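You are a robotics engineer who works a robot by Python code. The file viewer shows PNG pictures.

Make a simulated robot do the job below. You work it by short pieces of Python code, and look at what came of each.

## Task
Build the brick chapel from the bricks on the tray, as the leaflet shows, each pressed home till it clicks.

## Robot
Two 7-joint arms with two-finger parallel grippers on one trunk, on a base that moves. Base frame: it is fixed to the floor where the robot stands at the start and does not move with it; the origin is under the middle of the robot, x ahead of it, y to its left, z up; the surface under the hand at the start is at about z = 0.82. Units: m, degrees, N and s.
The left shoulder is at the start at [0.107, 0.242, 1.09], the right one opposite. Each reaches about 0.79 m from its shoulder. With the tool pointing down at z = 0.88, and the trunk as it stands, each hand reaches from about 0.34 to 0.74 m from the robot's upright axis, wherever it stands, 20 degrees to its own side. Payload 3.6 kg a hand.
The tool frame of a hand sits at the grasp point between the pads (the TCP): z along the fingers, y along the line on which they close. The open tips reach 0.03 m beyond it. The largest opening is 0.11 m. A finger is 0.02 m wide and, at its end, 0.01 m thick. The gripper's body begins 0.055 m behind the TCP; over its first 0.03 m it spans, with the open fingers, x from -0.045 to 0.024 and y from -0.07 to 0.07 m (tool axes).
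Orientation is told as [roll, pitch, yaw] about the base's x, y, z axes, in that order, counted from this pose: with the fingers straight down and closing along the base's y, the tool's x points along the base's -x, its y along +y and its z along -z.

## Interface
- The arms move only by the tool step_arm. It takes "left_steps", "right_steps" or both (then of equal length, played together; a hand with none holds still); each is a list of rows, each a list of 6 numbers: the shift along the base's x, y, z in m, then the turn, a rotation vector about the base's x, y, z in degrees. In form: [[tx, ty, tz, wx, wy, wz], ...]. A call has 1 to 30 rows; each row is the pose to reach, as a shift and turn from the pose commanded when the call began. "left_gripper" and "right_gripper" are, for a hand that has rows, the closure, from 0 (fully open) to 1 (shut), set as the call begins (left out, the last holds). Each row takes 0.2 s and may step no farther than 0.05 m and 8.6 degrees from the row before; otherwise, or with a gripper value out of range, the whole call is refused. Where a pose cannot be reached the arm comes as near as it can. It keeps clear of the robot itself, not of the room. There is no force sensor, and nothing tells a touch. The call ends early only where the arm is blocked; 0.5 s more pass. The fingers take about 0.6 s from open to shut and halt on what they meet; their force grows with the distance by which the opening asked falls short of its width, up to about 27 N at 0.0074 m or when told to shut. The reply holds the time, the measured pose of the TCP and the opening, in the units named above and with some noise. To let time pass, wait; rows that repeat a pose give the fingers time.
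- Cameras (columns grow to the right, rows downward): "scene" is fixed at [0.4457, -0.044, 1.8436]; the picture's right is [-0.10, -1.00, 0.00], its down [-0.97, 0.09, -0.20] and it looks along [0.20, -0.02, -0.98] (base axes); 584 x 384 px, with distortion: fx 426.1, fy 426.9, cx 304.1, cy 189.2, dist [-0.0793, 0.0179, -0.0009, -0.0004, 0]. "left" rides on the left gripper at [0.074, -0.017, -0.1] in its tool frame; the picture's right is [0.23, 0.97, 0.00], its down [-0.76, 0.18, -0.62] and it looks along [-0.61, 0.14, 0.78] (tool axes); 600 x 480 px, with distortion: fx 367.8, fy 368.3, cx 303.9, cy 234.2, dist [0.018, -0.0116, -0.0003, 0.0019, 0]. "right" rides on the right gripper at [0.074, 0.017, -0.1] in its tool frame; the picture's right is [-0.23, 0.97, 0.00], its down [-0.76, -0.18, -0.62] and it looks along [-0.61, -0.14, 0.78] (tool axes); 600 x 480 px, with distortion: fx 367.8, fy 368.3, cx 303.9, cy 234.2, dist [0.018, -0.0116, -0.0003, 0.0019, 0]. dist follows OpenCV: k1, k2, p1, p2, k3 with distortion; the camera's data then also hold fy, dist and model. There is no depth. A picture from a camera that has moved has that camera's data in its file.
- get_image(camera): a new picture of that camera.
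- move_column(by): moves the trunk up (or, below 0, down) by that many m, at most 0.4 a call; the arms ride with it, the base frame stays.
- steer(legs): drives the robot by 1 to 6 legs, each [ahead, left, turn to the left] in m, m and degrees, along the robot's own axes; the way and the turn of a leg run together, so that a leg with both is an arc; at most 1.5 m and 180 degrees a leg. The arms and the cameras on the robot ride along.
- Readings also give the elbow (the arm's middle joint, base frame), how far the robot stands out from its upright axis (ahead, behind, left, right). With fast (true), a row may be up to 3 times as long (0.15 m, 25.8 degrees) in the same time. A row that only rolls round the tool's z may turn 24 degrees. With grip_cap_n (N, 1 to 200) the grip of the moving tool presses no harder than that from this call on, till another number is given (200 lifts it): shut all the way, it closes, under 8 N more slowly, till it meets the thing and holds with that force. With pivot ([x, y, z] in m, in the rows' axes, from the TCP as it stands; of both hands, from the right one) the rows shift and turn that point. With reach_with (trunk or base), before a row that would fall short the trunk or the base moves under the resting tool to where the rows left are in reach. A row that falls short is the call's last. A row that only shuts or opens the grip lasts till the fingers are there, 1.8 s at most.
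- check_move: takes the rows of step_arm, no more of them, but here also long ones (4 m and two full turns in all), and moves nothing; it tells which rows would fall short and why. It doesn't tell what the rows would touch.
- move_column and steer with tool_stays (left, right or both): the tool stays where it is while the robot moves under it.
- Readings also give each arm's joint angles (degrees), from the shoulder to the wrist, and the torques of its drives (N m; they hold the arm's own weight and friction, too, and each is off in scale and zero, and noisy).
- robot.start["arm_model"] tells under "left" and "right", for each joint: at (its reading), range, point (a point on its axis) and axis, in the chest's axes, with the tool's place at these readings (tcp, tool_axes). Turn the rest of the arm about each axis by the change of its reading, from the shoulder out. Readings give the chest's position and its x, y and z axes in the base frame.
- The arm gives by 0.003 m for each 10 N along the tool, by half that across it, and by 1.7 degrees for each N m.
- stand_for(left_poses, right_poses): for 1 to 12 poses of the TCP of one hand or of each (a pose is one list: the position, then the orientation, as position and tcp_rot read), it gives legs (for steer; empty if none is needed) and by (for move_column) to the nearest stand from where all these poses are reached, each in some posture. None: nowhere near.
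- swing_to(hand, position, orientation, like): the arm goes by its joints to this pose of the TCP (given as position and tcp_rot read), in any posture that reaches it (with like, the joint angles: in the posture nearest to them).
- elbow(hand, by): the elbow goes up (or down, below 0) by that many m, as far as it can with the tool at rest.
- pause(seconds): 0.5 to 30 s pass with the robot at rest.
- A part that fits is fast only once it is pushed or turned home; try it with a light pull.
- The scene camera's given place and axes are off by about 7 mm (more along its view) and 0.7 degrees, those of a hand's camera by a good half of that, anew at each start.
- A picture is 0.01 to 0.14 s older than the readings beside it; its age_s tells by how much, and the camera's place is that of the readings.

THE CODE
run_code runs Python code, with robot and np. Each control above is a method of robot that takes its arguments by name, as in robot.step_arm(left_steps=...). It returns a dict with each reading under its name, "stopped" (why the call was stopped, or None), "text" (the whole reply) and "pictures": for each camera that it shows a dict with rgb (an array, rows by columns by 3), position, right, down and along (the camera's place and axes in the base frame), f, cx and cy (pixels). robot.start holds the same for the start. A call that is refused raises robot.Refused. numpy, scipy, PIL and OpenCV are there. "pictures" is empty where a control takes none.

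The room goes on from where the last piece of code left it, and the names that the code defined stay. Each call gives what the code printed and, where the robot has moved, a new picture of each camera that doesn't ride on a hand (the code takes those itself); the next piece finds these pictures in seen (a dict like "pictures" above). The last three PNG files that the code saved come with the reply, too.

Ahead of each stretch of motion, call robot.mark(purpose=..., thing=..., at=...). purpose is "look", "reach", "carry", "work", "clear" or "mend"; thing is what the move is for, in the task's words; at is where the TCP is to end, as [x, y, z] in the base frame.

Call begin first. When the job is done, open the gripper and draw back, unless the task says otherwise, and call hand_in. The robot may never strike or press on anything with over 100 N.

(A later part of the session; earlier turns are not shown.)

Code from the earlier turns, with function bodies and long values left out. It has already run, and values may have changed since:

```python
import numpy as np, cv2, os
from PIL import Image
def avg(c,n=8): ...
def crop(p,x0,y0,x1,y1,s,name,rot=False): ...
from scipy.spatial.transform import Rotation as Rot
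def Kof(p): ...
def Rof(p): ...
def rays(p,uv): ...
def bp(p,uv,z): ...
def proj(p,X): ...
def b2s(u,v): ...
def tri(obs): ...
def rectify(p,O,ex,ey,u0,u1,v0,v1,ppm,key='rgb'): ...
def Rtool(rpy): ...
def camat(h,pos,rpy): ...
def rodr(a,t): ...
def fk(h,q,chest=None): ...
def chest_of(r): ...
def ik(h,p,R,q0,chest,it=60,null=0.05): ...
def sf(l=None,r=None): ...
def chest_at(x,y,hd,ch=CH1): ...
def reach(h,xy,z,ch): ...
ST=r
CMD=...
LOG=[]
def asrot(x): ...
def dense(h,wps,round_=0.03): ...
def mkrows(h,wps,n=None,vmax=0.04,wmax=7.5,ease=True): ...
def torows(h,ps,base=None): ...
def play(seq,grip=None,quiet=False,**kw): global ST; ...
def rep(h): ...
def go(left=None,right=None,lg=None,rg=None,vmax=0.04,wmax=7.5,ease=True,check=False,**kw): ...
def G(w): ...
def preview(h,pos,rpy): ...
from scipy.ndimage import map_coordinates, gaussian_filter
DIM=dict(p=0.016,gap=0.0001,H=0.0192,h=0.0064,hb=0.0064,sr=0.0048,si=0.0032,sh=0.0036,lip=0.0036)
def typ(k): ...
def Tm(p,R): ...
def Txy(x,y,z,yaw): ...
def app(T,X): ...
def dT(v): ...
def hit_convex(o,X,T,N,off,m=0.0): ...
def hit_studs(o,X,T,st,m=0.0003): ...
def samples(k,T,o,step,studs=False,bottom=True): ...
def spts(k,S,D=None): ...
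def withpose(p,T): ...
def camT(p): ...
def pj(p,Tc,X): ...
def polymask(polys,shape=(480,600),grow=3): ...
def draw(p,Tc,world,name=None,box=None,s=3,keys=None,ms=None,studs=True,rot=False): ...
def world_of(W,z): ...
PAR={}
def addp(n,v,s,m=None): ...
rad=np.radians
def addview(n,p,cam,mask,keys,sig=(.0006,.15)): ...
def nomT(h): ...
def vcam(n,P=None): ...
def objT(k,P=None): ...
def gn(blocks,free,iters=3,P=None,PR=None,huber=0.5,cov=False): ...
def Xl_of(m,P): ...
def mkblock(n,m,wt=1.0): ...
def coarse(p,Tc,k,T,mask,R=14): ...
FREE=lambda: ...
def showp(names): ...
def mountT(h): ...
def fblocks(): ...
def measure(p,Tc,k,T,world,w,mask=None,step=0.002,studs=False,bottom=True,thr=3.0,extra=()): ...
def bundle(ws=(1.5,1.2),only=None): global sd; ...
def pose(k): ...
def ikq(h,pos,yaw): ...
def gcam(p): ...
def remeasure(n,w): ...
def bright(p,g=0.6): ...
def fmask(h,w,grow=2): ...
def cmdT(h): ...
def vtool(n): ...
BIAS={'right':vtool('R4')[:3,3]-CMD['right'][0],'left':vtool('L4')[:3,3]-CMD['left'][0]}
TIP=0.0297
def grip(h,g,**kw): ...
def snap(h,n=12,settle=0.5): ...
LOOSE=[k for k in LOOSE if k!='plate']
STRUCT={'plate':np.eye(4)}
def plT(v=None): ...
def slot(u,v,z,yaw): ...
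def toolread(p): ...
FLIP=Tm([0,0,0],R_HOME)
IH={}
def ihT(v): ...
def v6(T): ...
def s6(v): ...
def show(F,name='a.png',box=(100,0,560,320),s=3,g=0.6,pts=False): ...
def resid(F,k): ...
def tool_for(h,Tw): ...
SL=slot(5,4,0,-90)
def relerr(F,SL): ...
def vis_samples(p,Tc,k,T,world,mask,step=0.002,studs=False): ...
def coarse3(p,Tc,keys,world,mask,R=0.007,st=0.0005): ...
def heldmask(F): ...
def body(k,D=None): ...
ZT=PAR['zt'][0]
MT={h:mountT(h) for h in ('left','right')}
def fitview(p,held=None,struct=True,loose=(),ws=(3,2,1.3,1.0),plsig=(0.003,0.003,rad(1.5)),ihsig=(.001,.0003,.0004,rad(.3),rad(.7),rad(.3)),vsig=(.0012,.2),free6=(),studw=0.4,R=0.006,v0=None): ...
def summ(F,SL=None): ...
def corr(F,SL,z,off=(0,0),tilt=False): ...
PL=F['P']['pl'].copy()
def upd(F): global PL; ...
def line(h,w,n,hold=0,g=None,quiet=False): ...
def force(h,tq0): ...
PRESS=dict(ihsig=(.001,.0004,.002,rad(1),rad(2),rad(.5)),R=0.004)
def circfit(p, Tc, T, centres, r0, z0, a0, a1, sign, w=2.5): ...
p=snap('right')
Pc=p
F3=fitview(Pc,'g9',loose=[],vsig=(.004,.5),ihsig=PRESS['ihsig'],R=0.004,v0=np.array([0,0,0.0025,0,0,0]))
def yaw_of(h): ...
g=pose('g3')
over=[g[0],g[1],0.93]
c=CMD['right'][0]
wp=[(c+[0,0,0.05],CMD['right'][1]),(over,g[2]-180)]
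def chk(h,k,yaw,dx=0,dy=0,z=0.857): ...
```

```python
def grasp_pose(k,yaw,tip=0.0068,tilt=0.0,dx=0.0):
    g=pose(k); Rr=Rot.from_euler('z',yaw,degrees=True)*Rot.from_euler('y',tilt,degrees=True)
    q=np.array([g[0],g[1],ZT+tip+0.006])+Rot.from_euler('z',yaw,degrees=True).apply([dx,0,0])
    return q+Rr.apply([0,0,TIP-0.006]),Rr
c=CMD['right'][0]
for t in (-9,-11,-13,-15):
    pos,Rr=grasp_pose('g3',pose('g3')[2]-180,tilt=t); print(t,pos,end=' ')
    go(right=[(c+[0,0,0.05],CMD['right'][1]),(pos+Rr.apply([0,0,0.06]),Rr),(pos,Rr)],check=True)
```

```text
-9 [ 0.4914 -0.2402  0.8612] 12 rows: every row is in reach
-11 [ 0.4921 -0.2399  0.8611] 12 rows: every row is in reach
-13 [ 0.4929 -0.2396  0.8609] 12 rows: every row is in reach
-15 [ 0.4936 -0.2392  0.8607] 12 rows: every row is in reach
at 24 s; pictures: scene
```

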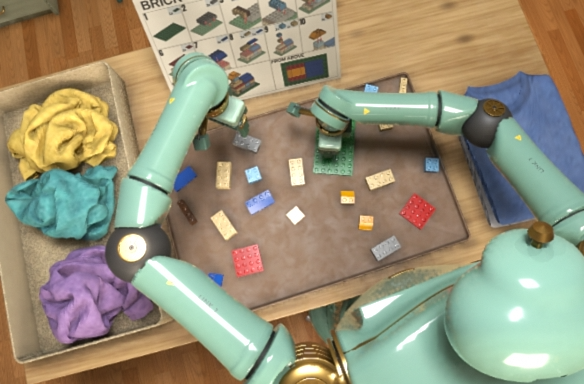

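```python
def coarse3(p,Tc,keys,world,mask,R=0.007,st=0.0005,zs=(0,)):
    A_=[vis_samples(p,Tc,k,world[k],world,mask) for k in keys]; X=np.vstack([a[0] for a in A_]); nr=np.vstack([a[1] for a in A_])
    if len(X)<15: return None
    if len(X)>350: i=np.linspace(0,len(X)-1,350).astype(int); X=X[i]; nr=nr[i]
    if 'gx' not in p: f=255*(p['f32']/255)**0.7; p['gx']=gaussian_filter(f,(1,1,0),order=(0,1,0)); p['gy']=gaussian_filter(f,(1,1,0),order=(1,0,0))
    d=np.arange(-R,R+1e-9,st); D=np.array([(a,b,z) for z in zs for a in d for b in d]); uv=pj(p,Tc,(X[None]+D[:,None]).reshape(-1,3)).reshape(len(D),len(X),2).round().astype(int)
    I=np.clip(uv[...,1],0,479);J=np.clip(uv[...,0],0,599)
    sc=np.sqrt(np.linalg.norm(p['gx'][I,J]*nr[None,:,0,None]+p['gy'][I,J]*nr[None,:,1,None],axis=2)).mean(1)
    return D[sc.argmax()][:2] if len(zs)==1 else D[sc.argmax()]
def fitview(p,held=None,struct=True,loose=(),ws=(3,2,1.3,1.0),plsig=(0.002,0.002,rad(1.0)),ihsig=(.001,.0003,.0005,rad(.3),rad(.7),rad(.3)),vsig=(.001,.2),free6=(),studw=0.4,R=0.005):
    h=p['cam']; T0=toolread(p); mask=fmask(h,p['open']+(0.001 if held else 0))
    P={'v':np.zeros(6),'pl':PL.copy()}; PR={'v':(np.zeros(6),np.array([vsig[0]]*3+[rad(vsig[1])]*3)),'pl':(PL.copy(),np.array(plsig))}
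    Tf={}
    if struct:
        for k in STRUCT:
            if k in free6:
                P['f'+k]=np.zeros(6); PR['f'+k]=(np.zeros(6),np.array([.002,.002,.004,rad(4),rad(4),rad(3)])); Tf[k]=(['pl','f'+k],lambda P,k=k:plT(P['pl'])@STRUCT[k]@dT(P['f'+k]))
            else: Tf[k]=(['pl'],lambda P,k=k:plT(P['pl'])@STRUCT[k])
    for k in loose:
        P[k]=PAR[k].copy(); PR[k]=(PAR[k].copy(),np.array([.001,.001,rad(2)])); Tf[k]=([k],lambda P,k=k:Txy(P[k][0],P[k][1],ZT,np.degrees(P[k][2])))
    if held:
        P['ih']=IH[h].copy(); PR['ih']=(IH[h].copy(),np.array(ihsig)); Tf[held]=(['ih'],lambda P:T0@dT(P['v'])@ihT(P['ih']))
    cam=lambda P:T0@dT(P['v'])@MT[h]
    def worlds():
        Wd={k:Tf[k][1](P) for k in Tf}; Wo=dict(Wd); Wo.update({k:objT(k) for k in LOOSE if k not in Wd and k!=held}); return Wd,Wo
    if R:
        Wd,Wo=worlds()
        if struct:
            d=coarse3(p,cam(P),list(STRUCT),Wo,mask,R,zs=np.arange(-0.003,0.0031,0.001))
            if d is not None: P['pl'][:2]+=d[:2]; P['v'][:3]-=T0[:3,:3].T@[0,0,d[2]]
        for k in loose:
            d=coarse3(p,cam(P),[k],Wo,mask,R)
            if d is not None: P[k][:2]+=d
    for w in ws:
        Wd,Wo=worlds(); Tc=cam(P); ms=[];bl=[]
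        for k in Tf:
            m=measure(p,Tc,k,Wd[k],Wo,w,mask,step=0.0015,studs=(w<2.5 and studw>0),thr=1.2)
            if not m or len(m['w'])<6: continue
            ms.append(m); wt=m['w']*np.where(m['S'][:,0]==0,1,studw)*1.2
            bl.append((['v']+Tf[k][0],(lambda P,m=m,k=k:np.sum((pj(p,cam(P),app(Tf[k][1](P),m['Xl']))-m['uv'])*m['n'],1)),wt))
        if not bl: return None
        e,s_=gn(bl,list(P),iters=3,P=P,PR=PR,huber=0.5 if w<2.5 else 1.2,cov=True)
    return dict(P=P,sd=s_,e=e,ms=ms,Wd={k:Tf[k][1](P) for k in Tf},Tc=cam(P),tool=T0@dT(P['v']),p=p,held=held,res={m['k']:(len(m['w']),round(float(np.median(abs(b[1](P)))),2)) for m,b in zip(ms,bl)})
def near(p,n=3,skip=()):
    Tc=toolread(p)@MT[p['cam']]; mask=fmask(p['cam'],p['open']); Wo={k:objT(k) for k in LOOSE}; Wo.update({k:plT()@T for k,T in STRUCT.items()})
    c=[(len(vis_samples(p,Tc,k,Wo[k],Wo,mask)[0])/np.linalg.norm(Wo[k][:3,3]-Tc[:3,3]),k) for k in LOOSE if k not in skip and np.linalg.norm(Wo[k][:3,3]-Tc[:3,3])<0.33]
    return [k for s,k in sorted(c)[::-1][:n] if s>80]
def lookpick(h,k,name='a.png'):
    p=snap(h); F=fitview(p,None,struct=False,loose=[k]+near(p,3,[k]))
    d=(F['P'][k]-PAR[k])*[1e3,1e3,57.3]; b=(F['tool'][:3,3]-p['cmd'][:3,3])
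    print(k,F['res'],'shift',d.round(2),'tool-cmd',(b*1000).round(2))
    PAR[k]=F['P'][k].copy(); BIAS[h]=b
    if name: show(F,name,box=(40,0,600,340),s=2)
    return F
grip('right',G(0.082),quiet=True)
pos,Rr=grasp_pose('g3',pose('g3')[2]-180,tilt=-10)
robot.mark(purpose='reach',thing='grey 2x4 brick',at=list(pos))
go(right=[(c+[0,0,0.05],CMD['right'][1]),(pos+Rr.apply([0,0,0.055]),Rr)])
F=lookpick('right','g3')
```

```text
right t 27.3 pos [0.4991, -0.2368, 0.9164] rot [0.0, -10.0, -156.0] err mm [-1.4 -0.7  1.1] open 0.0815 q [72.2, 9.5, -89.2, 126.7, -146.3, 123.6, 63.4]
g3 {'g3': (233, 0.26), 'r2': (117, 0.15)} shift [-0.68 -0.08 -0.01] tool-cmd [-0.39 -1.19  1.67]
at 27 s; pictures: scene, a.png
```

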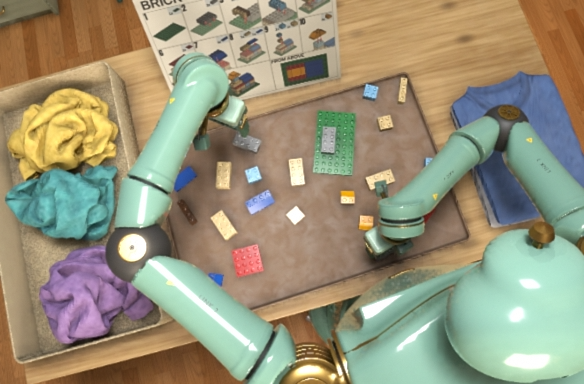

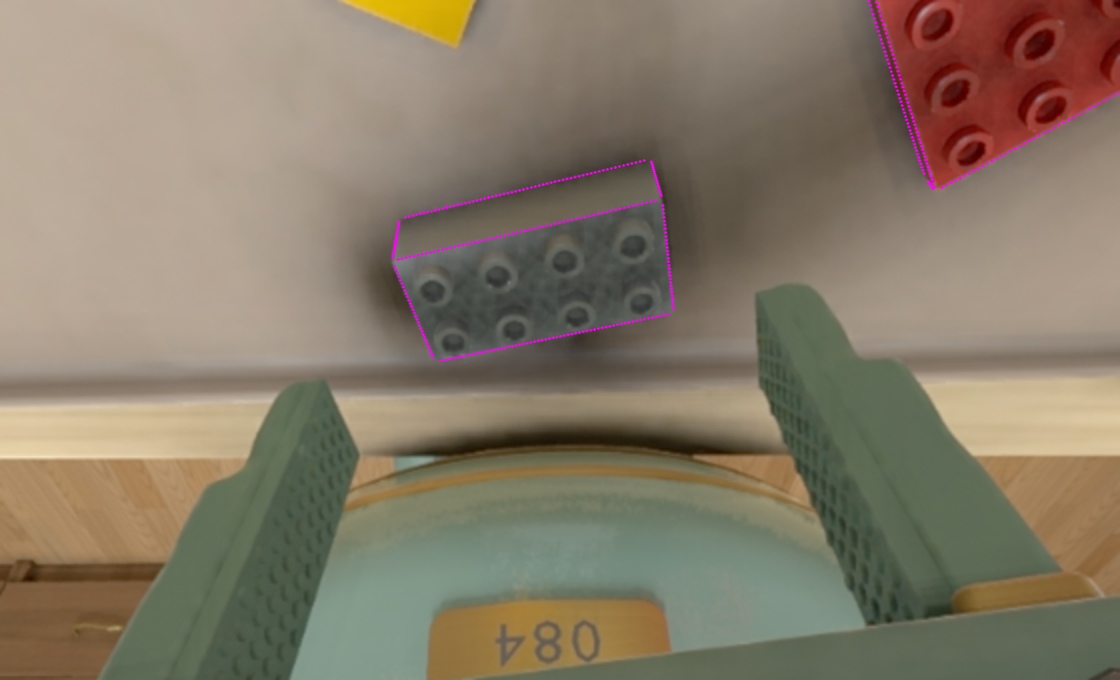

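```python
IH0={}
def width(k): return typ(k)[1]*0.016-0.0005
def pick(h,k,yaw,tip=0.0068,tilt=0.0,dx=0.0,w=None,name='b.png',what=None,n=3):
    pos,Rr=grasp_pose(k,yaw,tip,tilt,dx); w=w or width(k)
    if what: robot.mark(purpose='reach',thing=what,at=list(pos))
    go(**{h:[(pos-BIAS[h],Rr)]},vmax=0.025,quiet=True)
    p=snap(h,8); F=fitview(p,None,struct=False,loose=[k]+near(p,2,[k]))
    U=F['tool']@FLIP; rel=np.linalg.inv(U)@F['Wd'][k]; nom=np.linalg.inv(Tm(pos,Rr))@objT(k)
    print('before closing',F['res'],'in hand',v6(rel),'nominal',v6(nom))
    if np.linalg.norm(rel[:3,3]-nom[:3,3])>0.003 or F['res'][k][1]>0.45:
        show(F,name,box=(40,0,600,340),s=2); raise RuntimeError('look first')
    grip(h,G(max(0,w-0.0125)))
    if abs(ST[h+'_opening']-w)>0.004: raise RuntimeError('bad grip')
    rv=Rot.from_matrix(nom[:3,:3]).as_euler('xyz'); q=np.round(rv[2]/(np.pi/2))*np.pi/2
    Rn=Rot.from_euler('y',-tilt,degrees=True)*Rot.from_euler('z',q)
    IH0[h]=Rn; IHR[h]=Tm([0,0,0],Rn)
    IH[h]=np.r_[rel[0,3],0,rel[2,3],0,0,0]; LOOSE.remove(k)
    p=snap(h); F=fitview(p,k,struct=False,loose=near(p,2),ihsig=(.001,.0003,.0006,rad(.3),rad(.5),rad(.3))); IH[h]=F['P']['ih'].copy()
    print('held',F['res'],s6(IH[h]),'over tray %.2f'%((F['Wd'][k][2,3]-ZT)*1000))
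    if name: show(F,name,box=(40,0,600,340),s=2)
    return F
IHR={'left':np.eye(4),'right':np.eye(4)}; CUR=['right']
def ihT(v): return FLIP@dT(v)@IHR[CUR[0]]
_fitview=fitview
def fitview(p,*a,**k):
    CUR[0]=p['cam']; return _fitview(p,*a,**k)
def tool_for(h,Tw):
    T=Tw@np.linalg.inv(Tm(IH[h][:3],np.eye(3))@IHR[h])
    return T[:3,3]-BIAS[h],Rot.from_matrix(T[:3,:3])
F=pick('right','g3',pose('g3')[2]-180,tilt=-10)
```

```text
before closing {'g3': (236, 0.23), 'r2': (84, 0.24), 'o2': (44, 0.09)} in hand [  -1.59    0.78  -35.62   -0.07  -10.09 -179.62] nominal [ -2.22   0.   -36.31   0.   -10.   180.  ]
right t 29.1 pos [0.4908, -0.2385, 0.8593] rot [0.1, -10.2, -155.8] err mm [-0.7  0.5 -0.2] open 0.0627 q [70.7, 10.1, -99.1, 123.1, -146.4, 111.0, 68.5]
held {'r2': (83, 0.19), 'o2': (45, 0.08), 'g3': (176, 0.22)} [ -1.11  -0.08 -35.17  -0.05   0.02   0.03] over tray 0.43
at 29 s; pictures: scene, b.png
```

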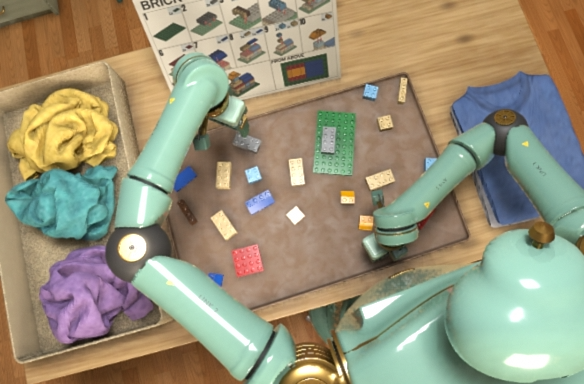

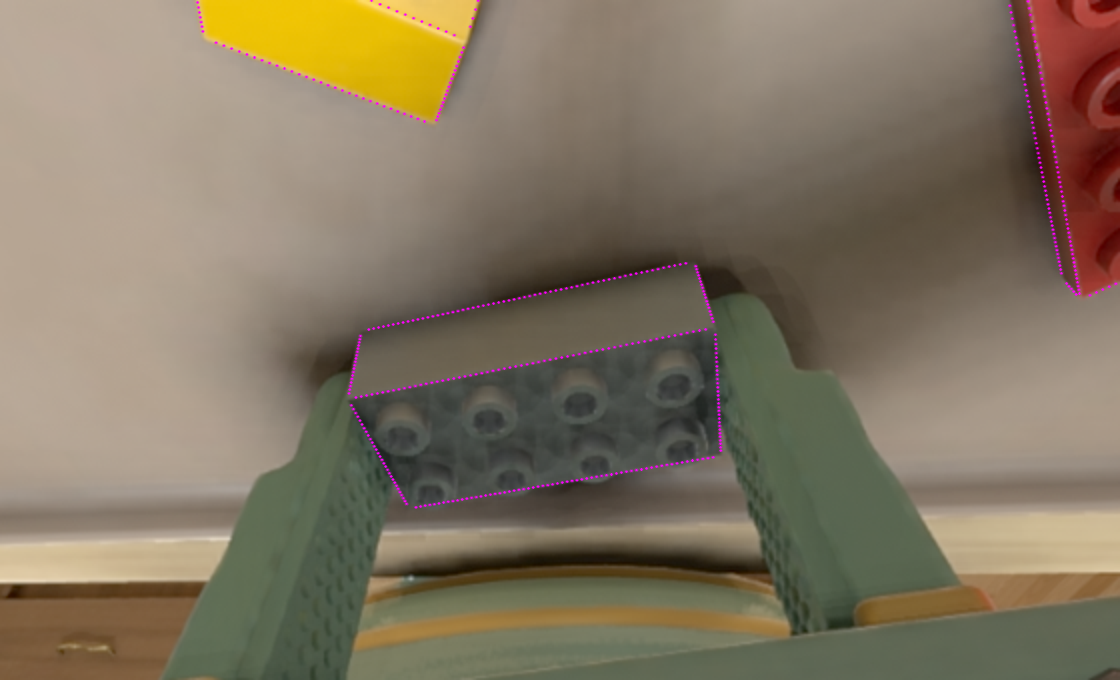

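```python
def carry(h,k,SL,what,off=(0,0),z=0.009,lift=0.05,top=0.045,other=None,via=(),name='a.png',bias=None,**kw):
    """off: offset in plate axes"""
    if bias is not None: BIAS[h]=np.array(bias)
    pos,Rr=tool_for(h,plT()@Tm([off[0],off[1],0],np.eye(3))@SL); c=CMD[h][0]
    robot.mark(purpose='carry',thing=what,at=list(tool_for(h,plT()@SL)[0]))
    wp=([(c+[0,0,lift],CMD[h][1])] if lift else [])+list(via)+[(pos+[0,0,top],Rr),(pos+[0,0,z],Rr)]
    a={h:wp}; a.update(other or {}); go(wmax=8.2,**a,**kw)
    return see(h,k,SL,name)
def see(h,k,SL,name='a.png',n=12,**kw):
    p=snap(h,n); F=fitview(p,k,**kw); summ(F,SL); upd(F)
    if name: show(F,name,box=(40,0,600,340),s=3)
    return F
SL=slot(5,2,0,90); PL[1]-=0.0005
F=carry('right','g3',SL,'grey 2x4 brick',off=(0,-0.004),bias=[-0.0003,-0.0008,0.0011])
```

```text
right t 31.6 pos [0.7526, -0.1659, 0.8744] rot [0.1, -9.8, -100.0] err mm [-0.4 -0.5  0.3] open 0.0628 q [91.3, -0.1, -105.2, 68.9, -121.4, 100.1, -26.9]
{'plate': (430, 0.2), 'g9': (242, 0.3), 'g3': (135, 0.21)} 
 v [-0.1  -0.15 -1.06 -0.04  0.06  0.01] pl [ 0.54 -0.46  0.15] ih [ -1.41  -0.07 -35.03  -0.03   0.25  -0.01] tool-cmd [-0.49 -1.38  0.65]
 rel [-3.88  0.66  8.63 -0.08 -0.33 -0.11]
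at 32 s; pictures: scene, a.png
```

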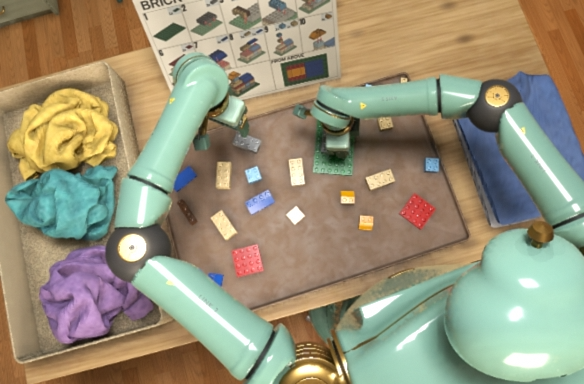

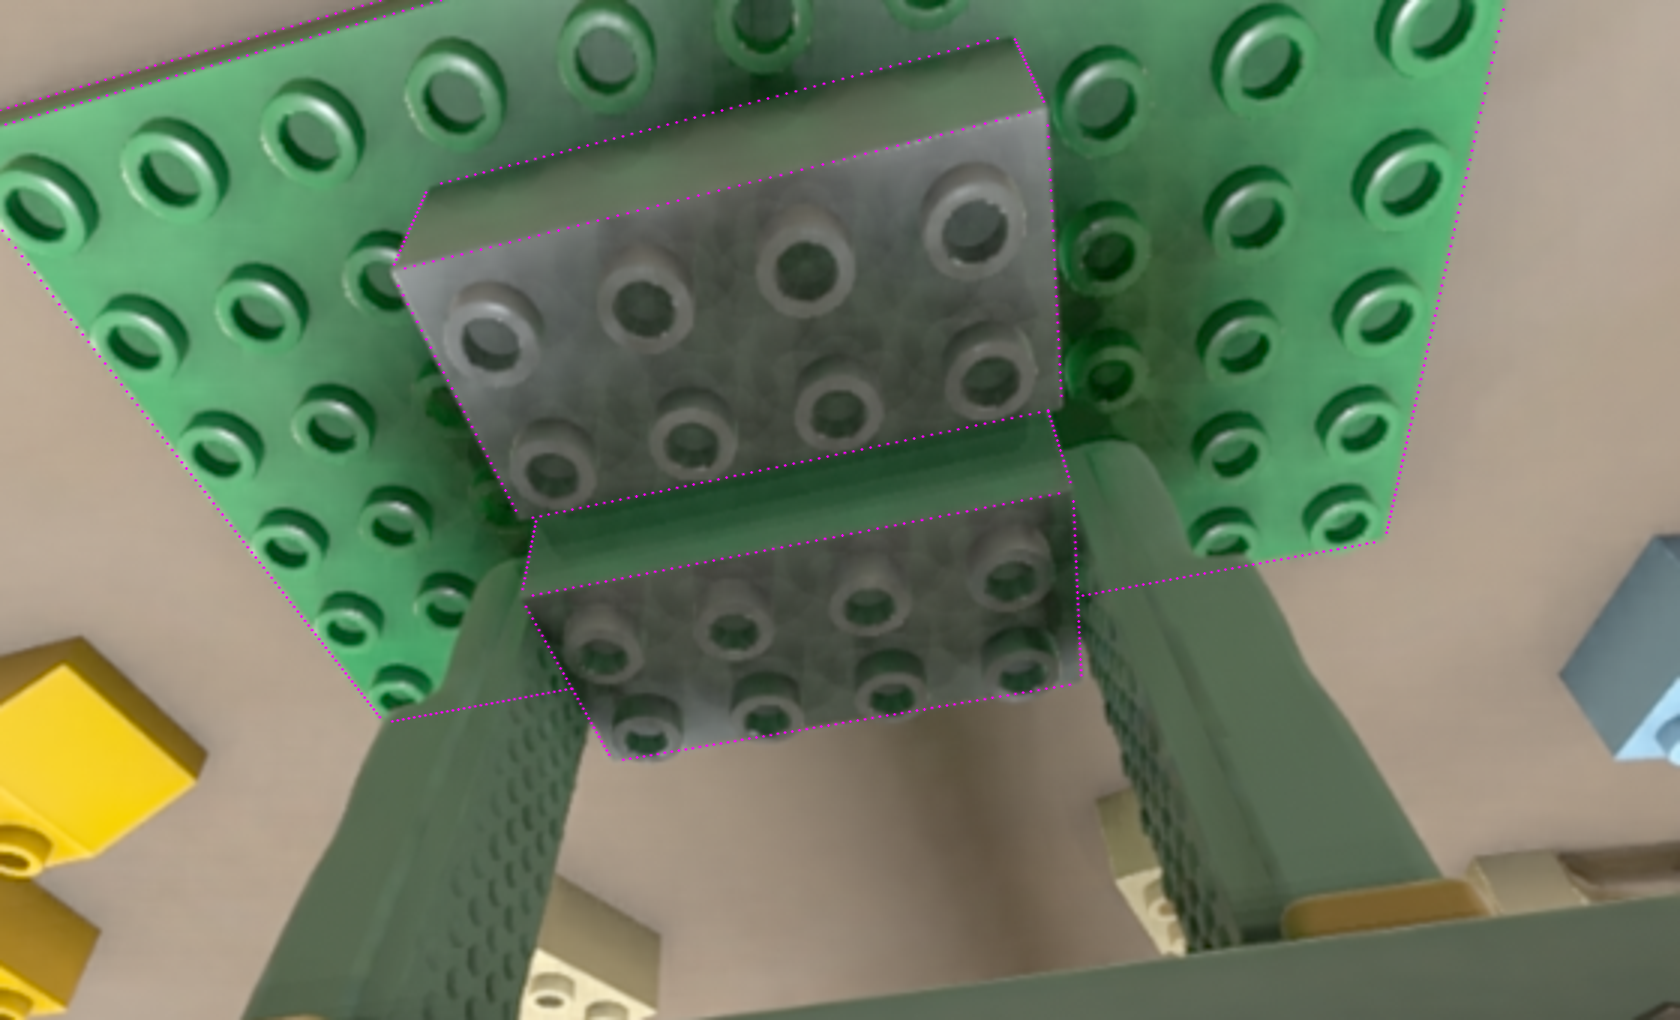

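```python
def touch(F,SL,z=0.0031,off=(0,0),pre=None):
    h=F['p']['cam']; a=corr(F,SL,0.0050,off=pre if pre is not None else off); b=corr(F,SL,z,off=off)
    c0=CMD[h]; mid=((c0[0]+a[0])/2,a[1])
    return play({h:[mid,a,b]},quiet=True)
touch(F,SL); F=see('right','g3',SL,None,**PRESS)
```

```text
{'plate': (455, 0.16), 'g9': (228, 0.33), 'g3': (128, 0.34)} 
 v [ 0.02  0.02 -1.03 -0.06  0.02  0.01] pl [-0.22 -0.78 -0.02] ih [ -1.46  -0.   -34.99   0.02  -0.2    0.12] tool-cmd [-1.05 -1.73  2.63]
 rel [ 0.4   0.35  5.12 -0.1   0.16 -0.07]
at 32 s; pictures: scene
```

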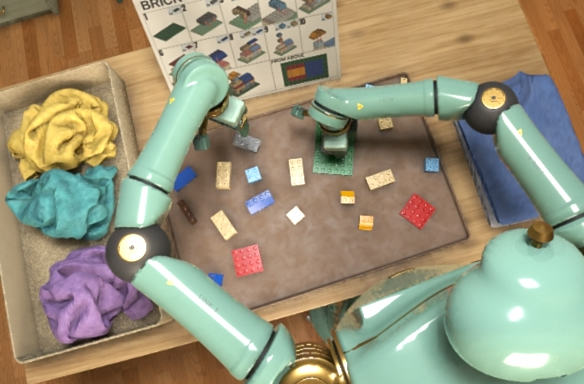

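```python
rep('right'); print(F['p']['possd'],s6(F['sd']['ih'])); resid(F,'g3'); resid(F,'g9'); show(F,'a.png',box=(170,20,450,280),s=6,pts=True)
p=snap('right',12); F2=fitview(p,'g3',**PRESS); summ(F2,SL)
d=(p['f32']**0.6-F['p']['f32']**0.6)*60+128
Image.fromarray(np.clip(d[:320,40:600],0,255).astype(np.uint8)).resize((1120,640),Image.BICUBIC).save('b.png')
```

```text
right t 32.3 pos [0.7532, -0.1617, 0.8707] rot [0.1, -9.8, -100.0] err mm [-1.1 -0.1  2.1] open 0.0628 q [90.7, -1.2, -105.4, 66.7, -121.3, 99.8, -27.6]
[0. 0. 0.] [0.6  0.24 0.71 0.55 0.51 0.35]
g3 
   [16  0 19] n35 +0.09[-0.2 -1. ]
   [-16   0  19] n20 +0.05[-0.2 -1. ]
   [ 0 32 19] n3 -0.12[-0.9  0.5]
   stud1 n37 du,dv=[-0.04  0.34]
   stud2 n33 du,dv=[0.04 0.53]
g9 
   [-16   0   0] n37 +0.14[0.2 1. ]
   [  0 -32  19] n18 -0.23[ 0.9 -0.5]
   [16  0 19] n13 +0.32[0.2 1. ]
   [-16 -32  10] n12 -0.03[0.9 0.4]
   [-16   0  19] n41 -0.61[0.2 1. ]
   [ 0 32 19] n17 +0.25[ 1.  -0.1]
   [-16  32  10] n12 +0.12[ 0.9 -0.4]
   stud1 n40 du,dv=[-0.11 -0.29]
   stud2 n38 du,dv=[-0.08 -0.2 ]
{'plate': (455, 0.16), 'g9': (225, 0.32), 'g3': (126, 0.36)} 
 v [-0.14  0.01 -1.   -0.06  0.02  0.01] pl [-0.05 -0.16 -0.  ] ih [ -1.52   0.03 -34.91   0.13  -0.2    0.2 ] tool-cmd [-1.09 -1.89  2.63]
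 rel [ 0.47  0.32  5.19 -0.2   0.16  0.03]
at 32 s; pictures: a.png, b.png
```

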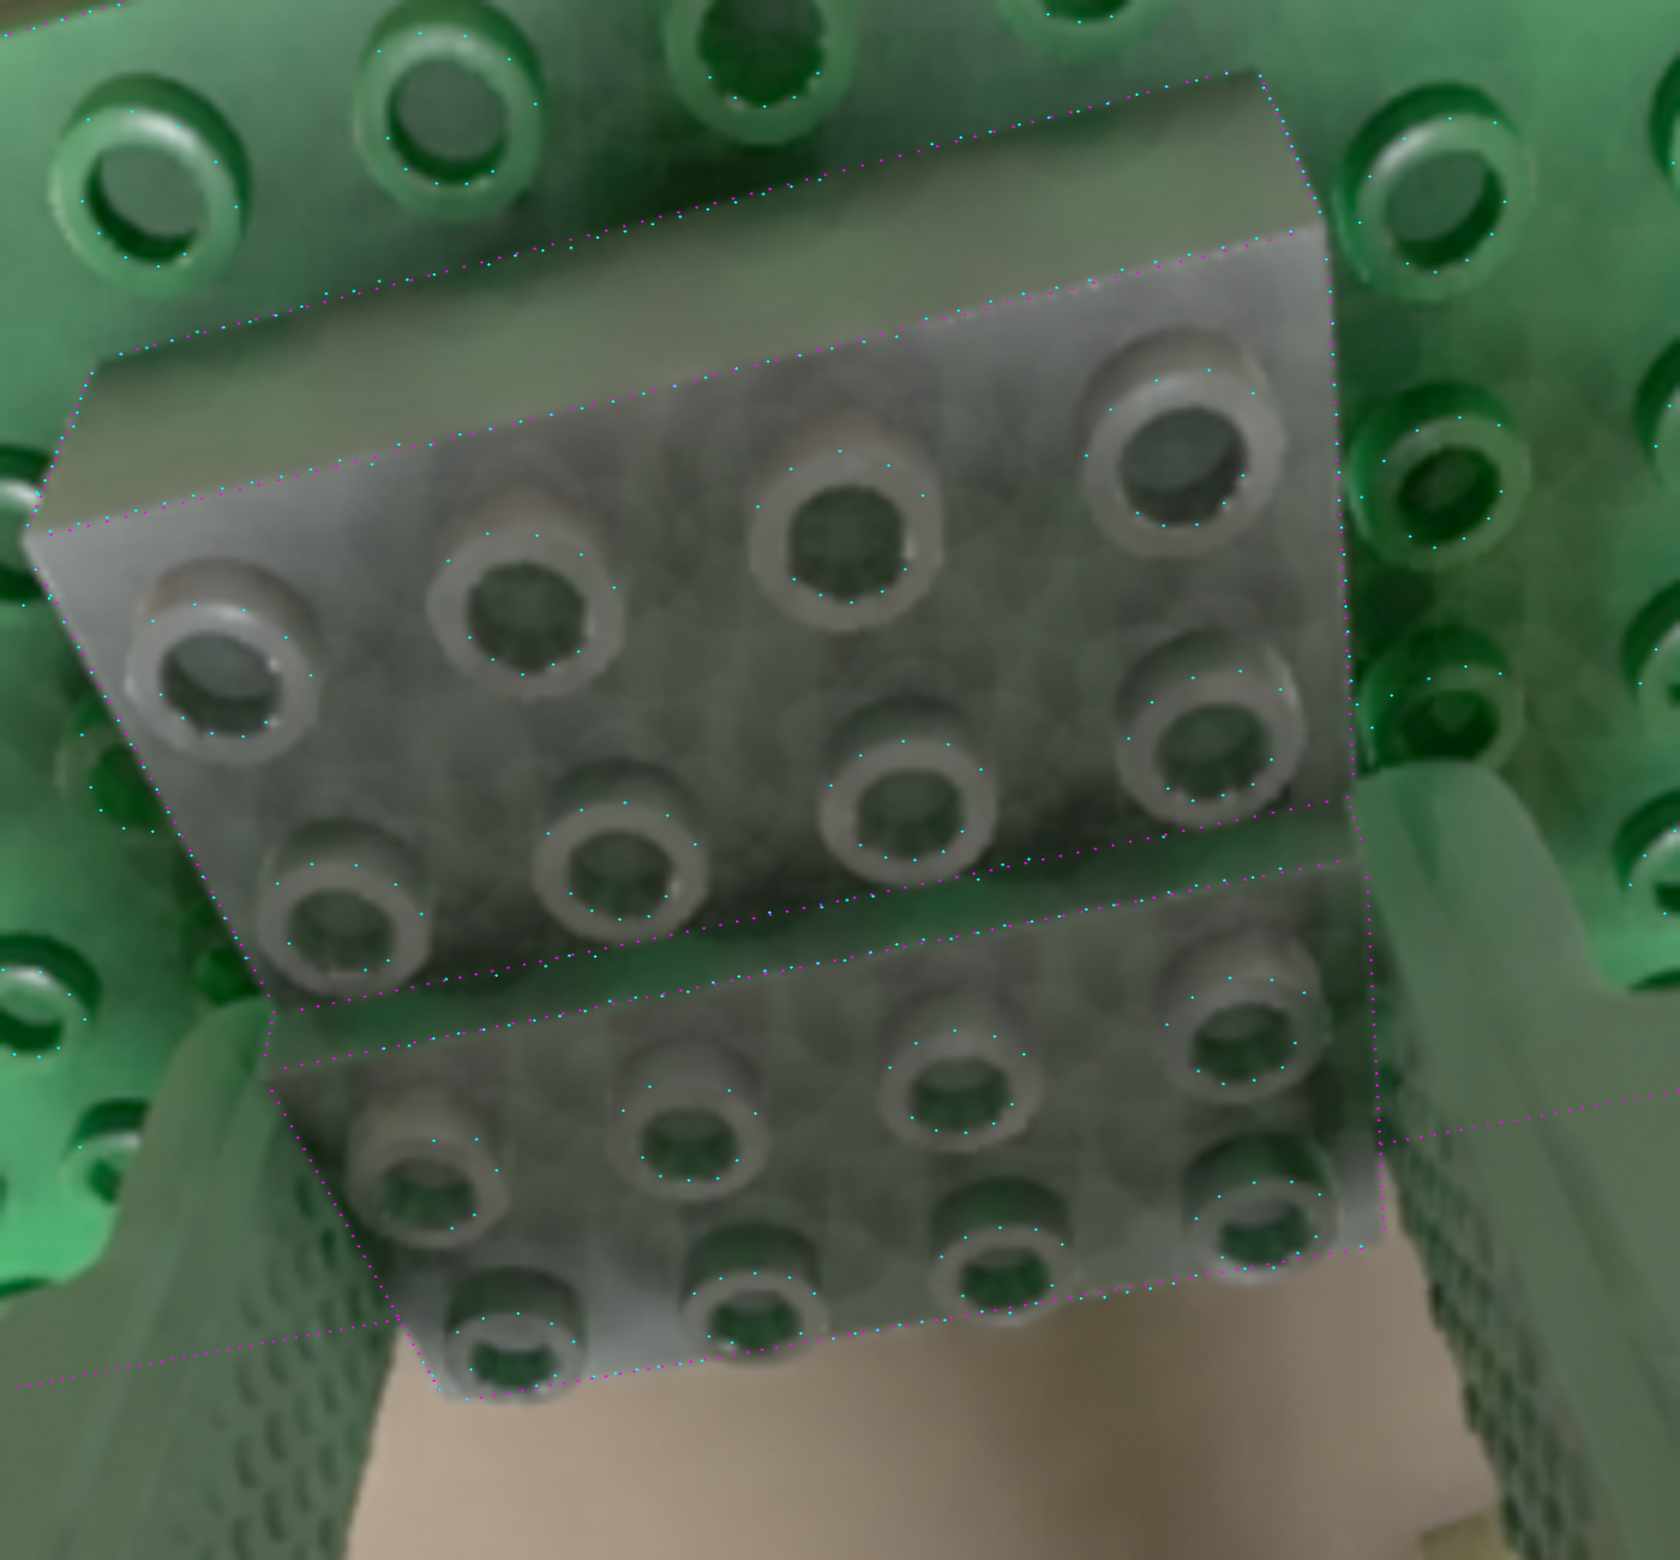

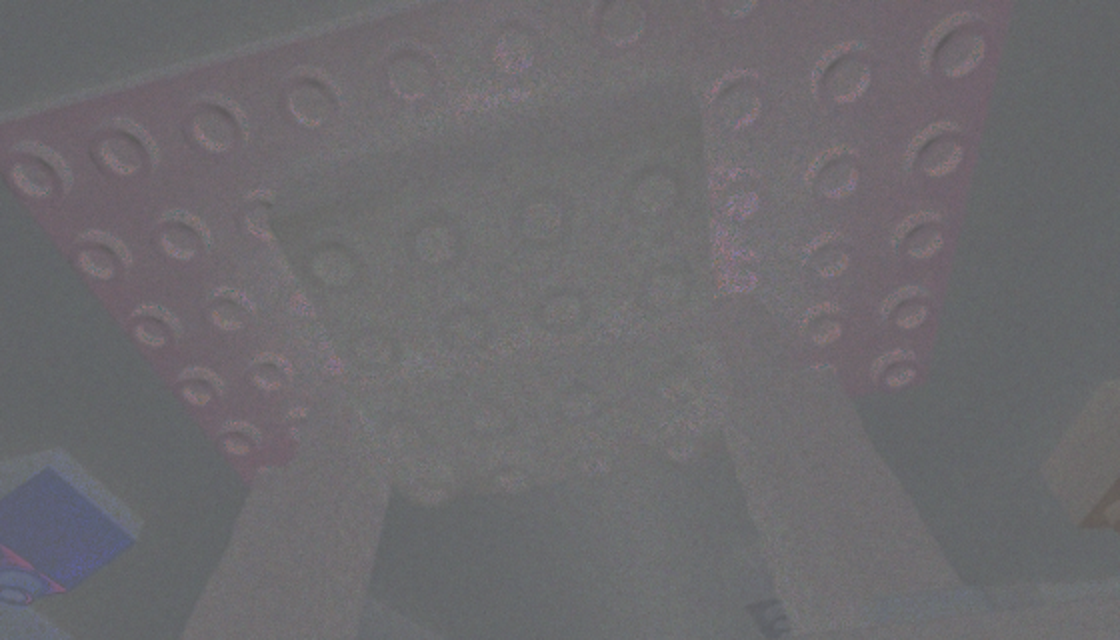

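```python
print('force',force('right',LOG[-2][6]))
def samples(k,T,o,step,studs=False,bottom=True):
    B=body(k); ol=app(np.linalg.inv(T),o[None])[0]; fr=B['N']@ol-B['off']; out=[]
    for i,j,f1,f2 in B['E']:
        if fr[f1]<=0 and fr[f2]<=0: continue
        isb=B['V'][i,2]==0 and B['V'][j,2]==0
        if isb and (not bottom or (B['kind']=='a' and abs(i-j)==len(B['V'])//2)): continue
        L=np.linalg.norm(B['V'][i]-B['V'][j]); n=int((L-0.002)/step)
        if n<1 or L<0.005: continue
        for t in np.linspace(0.0012/L,1-0.0012/L,n+1): out.append((0,i,j,t))
    if studs:
        for si,s in enumerate(B['st']):
            a0=np.arctan2(ol[1]-s[1],ol[0]-s[0])
            for da in np.radians([-60,-30,0,30,60]): out.append((1,si,0,a0+da))
            for da in np.radians(np.arange(0,360,22.5)): out.append((2,si,0,a0+da))
    return np.array(out,float).reshape(-1,4)
DIM.update(sh=0.00397,si=0.00308,sr=0.00448)
for kw in (dict(studw=1.0,ihsig=(.003,.001,.005,rad(.3),rad(.5),rad(.5))),dict(studw=2.0,ihsig=(.003,.001,.005,rad(.1),rad(.1),rad(.5)))):
    F2=fitview(p,'g3',R=0.003,ws=(2,1.3,1.0),**kw); summ(F2,SL); print(s6(F2['sd']['ih']))
resid(F2,'g3'); resid(F2,'g9'); resid(F2,'plate')
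F3=fitview(p,'g3',R=0.003,ws=(2,1.3,1.0),free6=['g9'],**kw); summ(F3,SL); print(s6(F3['P']['fg9']))
```

```text
force [ 0.5  0.2 -0.7]
{'plate': (730, 0.21), 'g9': (315, 0.29), 'g3': (205, 0.33)} 
 v [-0.14  0.01 -0.93 -0.06  0.05  0.01] pl [-0.05 -0.1   0.01] ih [ -1.38  -0.03 -34.77   0.16  -0.02   0.03] tool-cmd [-1.09 -1.9   2.56]
 rel [ 0.31  0.37  5.28 -0.26 -0.06 -0.14]
[0.33 0.12 0.38 0.23 0.31 0.2 ]
{'plate': (731, 0.22), 'g9': (315, 0.29), 'g3': (205, 0.34)} 
 v [-0.14  0.01 -0.89 -0.07  0.06  0.01] pl [-0.05 -0.08 -0.  ] ih [ -1.26  -0.09 -34.76   0.04  -0.19   0.08] tool-cmd [-1.09 -1.91  2.52]
 rel [ 0.16  0.42  5.27 -0.14  0.11 -0.1 ]
[0.15 0.05 0.19 0.09 0.09 0.1 ]
g3 
   [  0 -32  19] n1 -0.02[-1.  0.]
   [16  0 19] n33 +0.66[-0.2 -1. ]
   [-16   0  19] n20 +0.80[-0.2 -1. ]
   [ 0 32 19] n3 -0.53[-0.9  0.5]
   stud1 n36 du,dv=[-0.03 -0.31]
   stud2 n112 du,dv=[-0.    0.05]
g9 
   [-16   0   0] n36 +0.22[0.2 1. ]
   [  0 -32  19] n18 -0.05[ 0.9 -0.5]
   [16  0 19] n12 +0.44[0.2 1. ]
   [-16 -32  10] n12 +0.08[0.9 0.4]
   [-16   0  19] n41 -0.45[0.2 1. ]
   [ 0 32 19] n18 +0.27[ 1.  -0.1]
   [-16  32  10] n12 +0.09[ 0.9 -0.4]
   stud1 n40 du,dv=[-0.06 -0.32]
   stud2 n126 du,dv=[-0.03 -0.04]
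plate 
   [  0 -48   6] n1 +0.23[-0.2 -1. ]
   [80  0  6] n50 -0.12[1.  0.2]
   [-80   0   6] n39 +0.28[ 0.8 -0.6]
   [ 0 48  0] n45 +0.06[0.3 1. ]
   [ 0 48  6] n50 -0.40[-0.3 -1. ]
   [-80  48   3] n3 +0.14[0.7 0.7]
   stud1 n131 du,dv=[-0.04 -0.07]
   stud2 n412 du,dv=[ 0.02 -0.01]
{'plate': (729, 0.2), 'g9': (317, 0.24), 'g3': (205, 0.34)} 
 v [-0.13  0.01 -0.92 -0.07 -0.04  0.01] pl [-0.05 -0.13 -0.  ] ih [ -1.26  -0.09 -34.76   0.04  -0.19   0.08] tool-cmd [-1.09 -1.89  2.55]
 rel [ 0.17  0.43  5.3  -0.14  0.21 -0.1 ]
[-0.02  0.08  0.18  0.17 -0.46  0.06]
at 32 s; pictures: none, as the robot has not moved
```

```python
F=fitview(p,'g3',R=0.003,studw=0.6,ihsig=(.001,.0003,.001,rad(.2),rad(.3),rad(.3))); summ(F,SL); upd(F)
tq0=np.array(ST['right_joint torques'])
play({'right':[corr(F,SL,0.0046),corr(F,SL,0.0027)]}); 
TOUCH=dict(R=0.003,studw=0.6,ihsig=(.0005,.0003,.0004,rad(.4),rad(.7),rad(.3)))
F=see('right','g3',SL,None,**TOUCH); print(force('right',tq0))
```

```text
{'plate': (730, 0.21), 'g9': (315, 0.29), 'g3': (206, 0.45)} 
 v [-0.14  0.01 -0.97 -0.06  0.03  0.01] pl [-0.05 -0.13  0.01] ih [ -1.47  -0.01 -34.81   0.08  -0.16   0.07] tool-cmd [-1.09 -1.89  2.6 ]
 rel [ 0.42  0.35  5.26 -0.17  0.11 -0.12]
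right t 32.9 pos [0.7533, -0.1628, 0.8686] rot [0.1, -9.8, -100.0] err mm [-1.3 -0.7  2.6] open 0.0628 q [90.6, -1.1, -105.4, 66.7, -121.4, 99.7, -27.6]
{'plate': (728, 0.21), 'g9': (310, 0.28), 'g3': (206, 0.36)} 
 v [ 0.08 -0.04  1.23 -0.06  0.1   0.02] pl [0.24 0.5  0.12] ih [ -1.48   0.   -34.8    0.2   -0.     0.09] tool-cmd [-0.8  -1.44  3.36]
 rel [ 0.01 -0.05  3.47 -0.31 -0.11 -0.12]
[-0.5  2.7 -6.2]
at 33 s; pictures: scene
```

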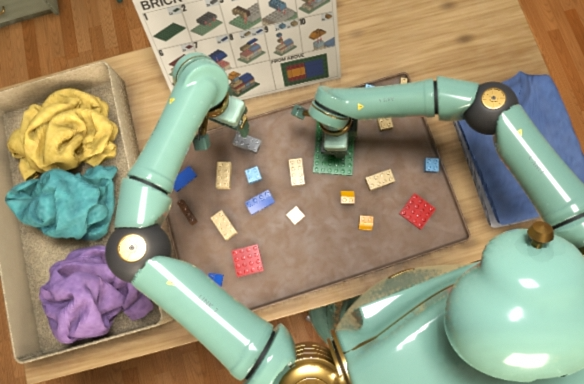

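```python
def press(h,k,SL,F,what,depth=0.0085,name='a.png',n=4):
    z=relerr(F,SL)[2]/1000; c=CMD[h][0]
    robot.mark(purpose='work',thing=what,at=list(c-[0,0,z]))
    line(h,(c-[0,0,z+depth],CMD[h][1]),n)
    F=see(h,k,SL,name,R=0.003,studw=0.6,ihsig=(.0005,.0003,.0008,rad(.4),rad(1),rad(.3))); print('force',force(h,tq0)); return F
F=press('right','g3',SL,F,'grey 2x4 brick')
```

```text
right t 34.0 pos [0.7541, -0.1623, 0.8668] rot [0.0, -9.9, -100.0] err mm [-0.5 -0.2 12.7] open 0.0628 q [90.1, -1.7, -105.6, 65.2, -121.2, 99.5, -28.4]
{'plate': (717, 0.22), 'g9': (313, 0.29), 'g3': (205, 0.31)} 
 v [-0.26 -0.09 -0.37 -0.11  0.01  0.02] pl [0.48 0.7  0.12] ih [ -1.52  -0.   -34.81   0.23   0.33   0.15] tool-cmd [-0.26 -0.65 12.73]
 rel [ 0.08 -0.03  0.86 -0.29 -0.33 -0.09]
force [  0.8   5.8 -30.1]
at 34 s; pictures: scene, a.png
```

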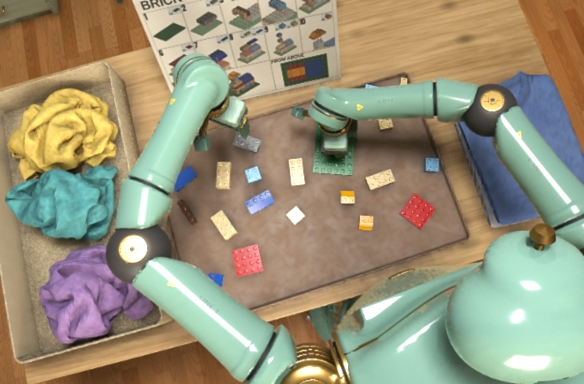

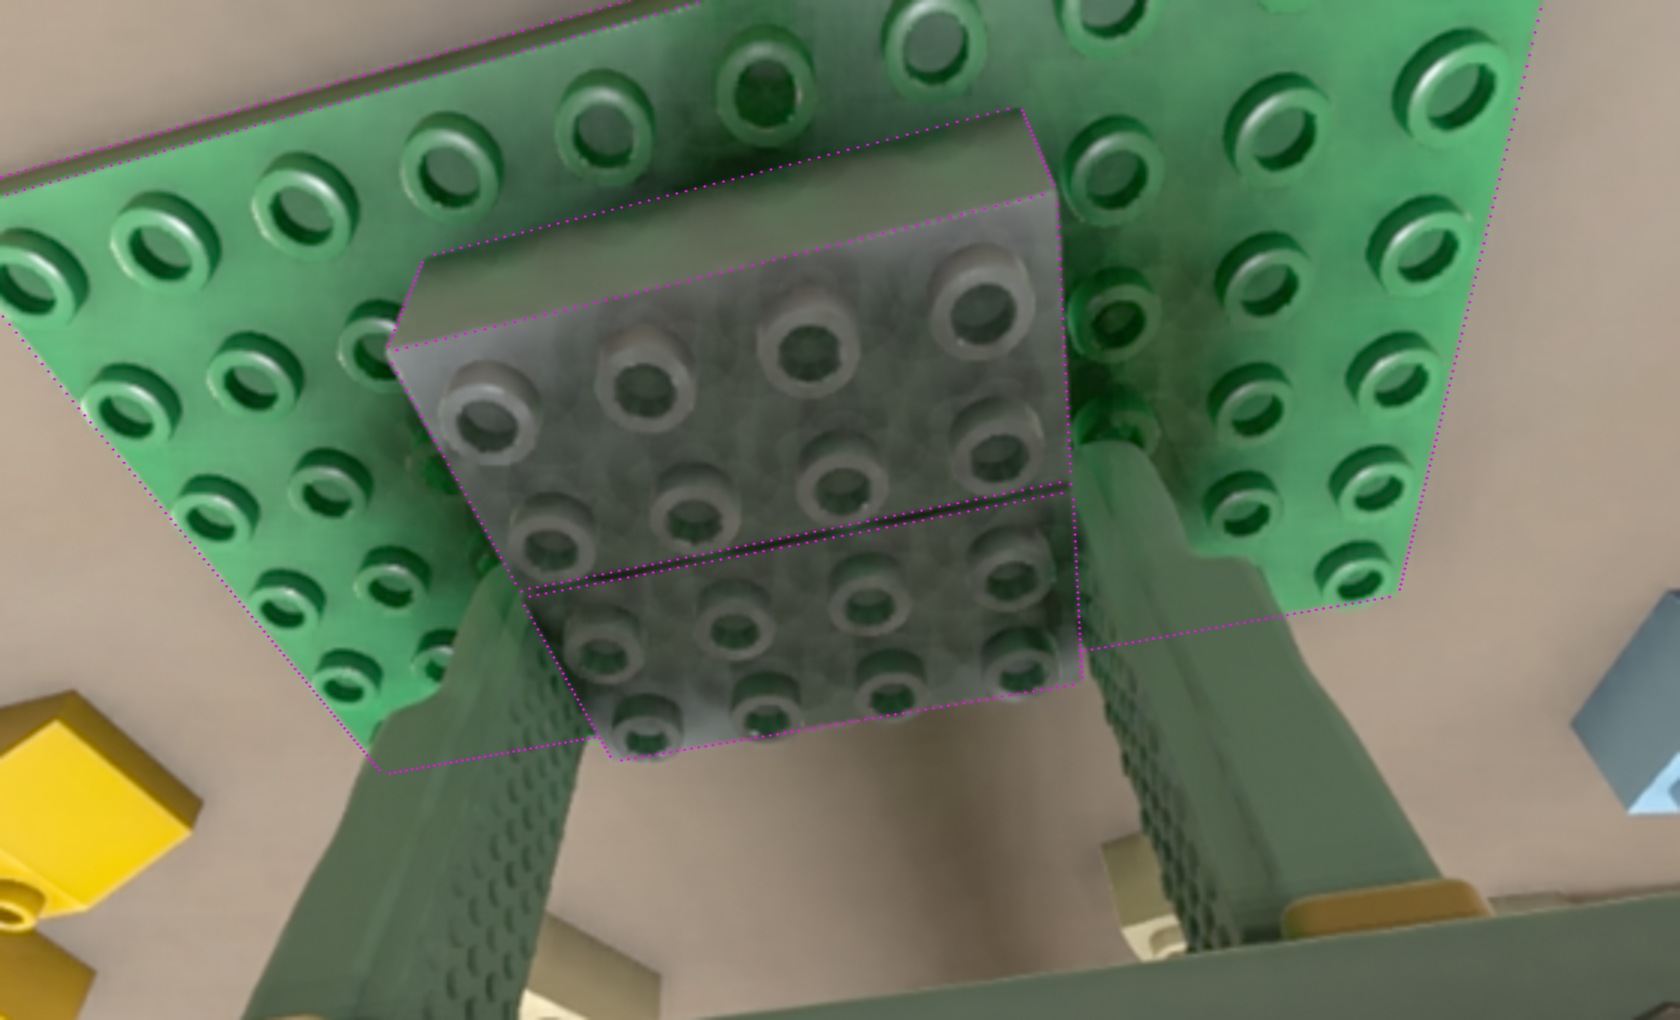

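```python
c=CMD['right'][0]
robot.mark(purpose='mend',thing='grey 2x4 brick',at=list(c+[0,0,0.016]))
line('right',(c+[0,0,0.0112],CMD['right'][1]),1,quiet=True)
grip('right',G(0.070))
STRUCT['g3']=SL
def verify(h,ks,name='a.png',n=12,p=None,**kw):
    p=p or snap(h,n); F=fitview(p,None,free6=ks,studw=0.6,**kw); summ(F); upd(F)
    for k in ks: print('  seat',k,s6(F['P']['f'+k]),'+-',s6(F['sd']['f'+k]))
    if name: show(F,name,box=(40,0,600,340),s=3)
    return F
F=verify('right',['g3'],R=0.003)
```

```text
right t 35.1 pos [0.7542, -0.1619, 0.8671] rot [0.0, -9.8, -100.0] err mm [-0.4  0.2  1.8] open 0.0699 q [90.4, -1.3, -105.6, 66.3, -121.2, 99.4, -27.7]
{'plate': (708, 0.21), 'g9': (313, 0.27), 'g3': (227, 0.23)} 
 v [-0.16 -0.05 -0.29 -0.11  0.02  0.02] pl [0.26 0.41 0.08]  tool-cmd [-0.12 -0.15  1.76]
  seat g3 [ 0.23 -0.03  0.99 -0.27 -0.52  0.09] +- [0.44 0.14 0.33 0.38 0.43 0.35]
at 35 s; pictures: scene, a.png
```

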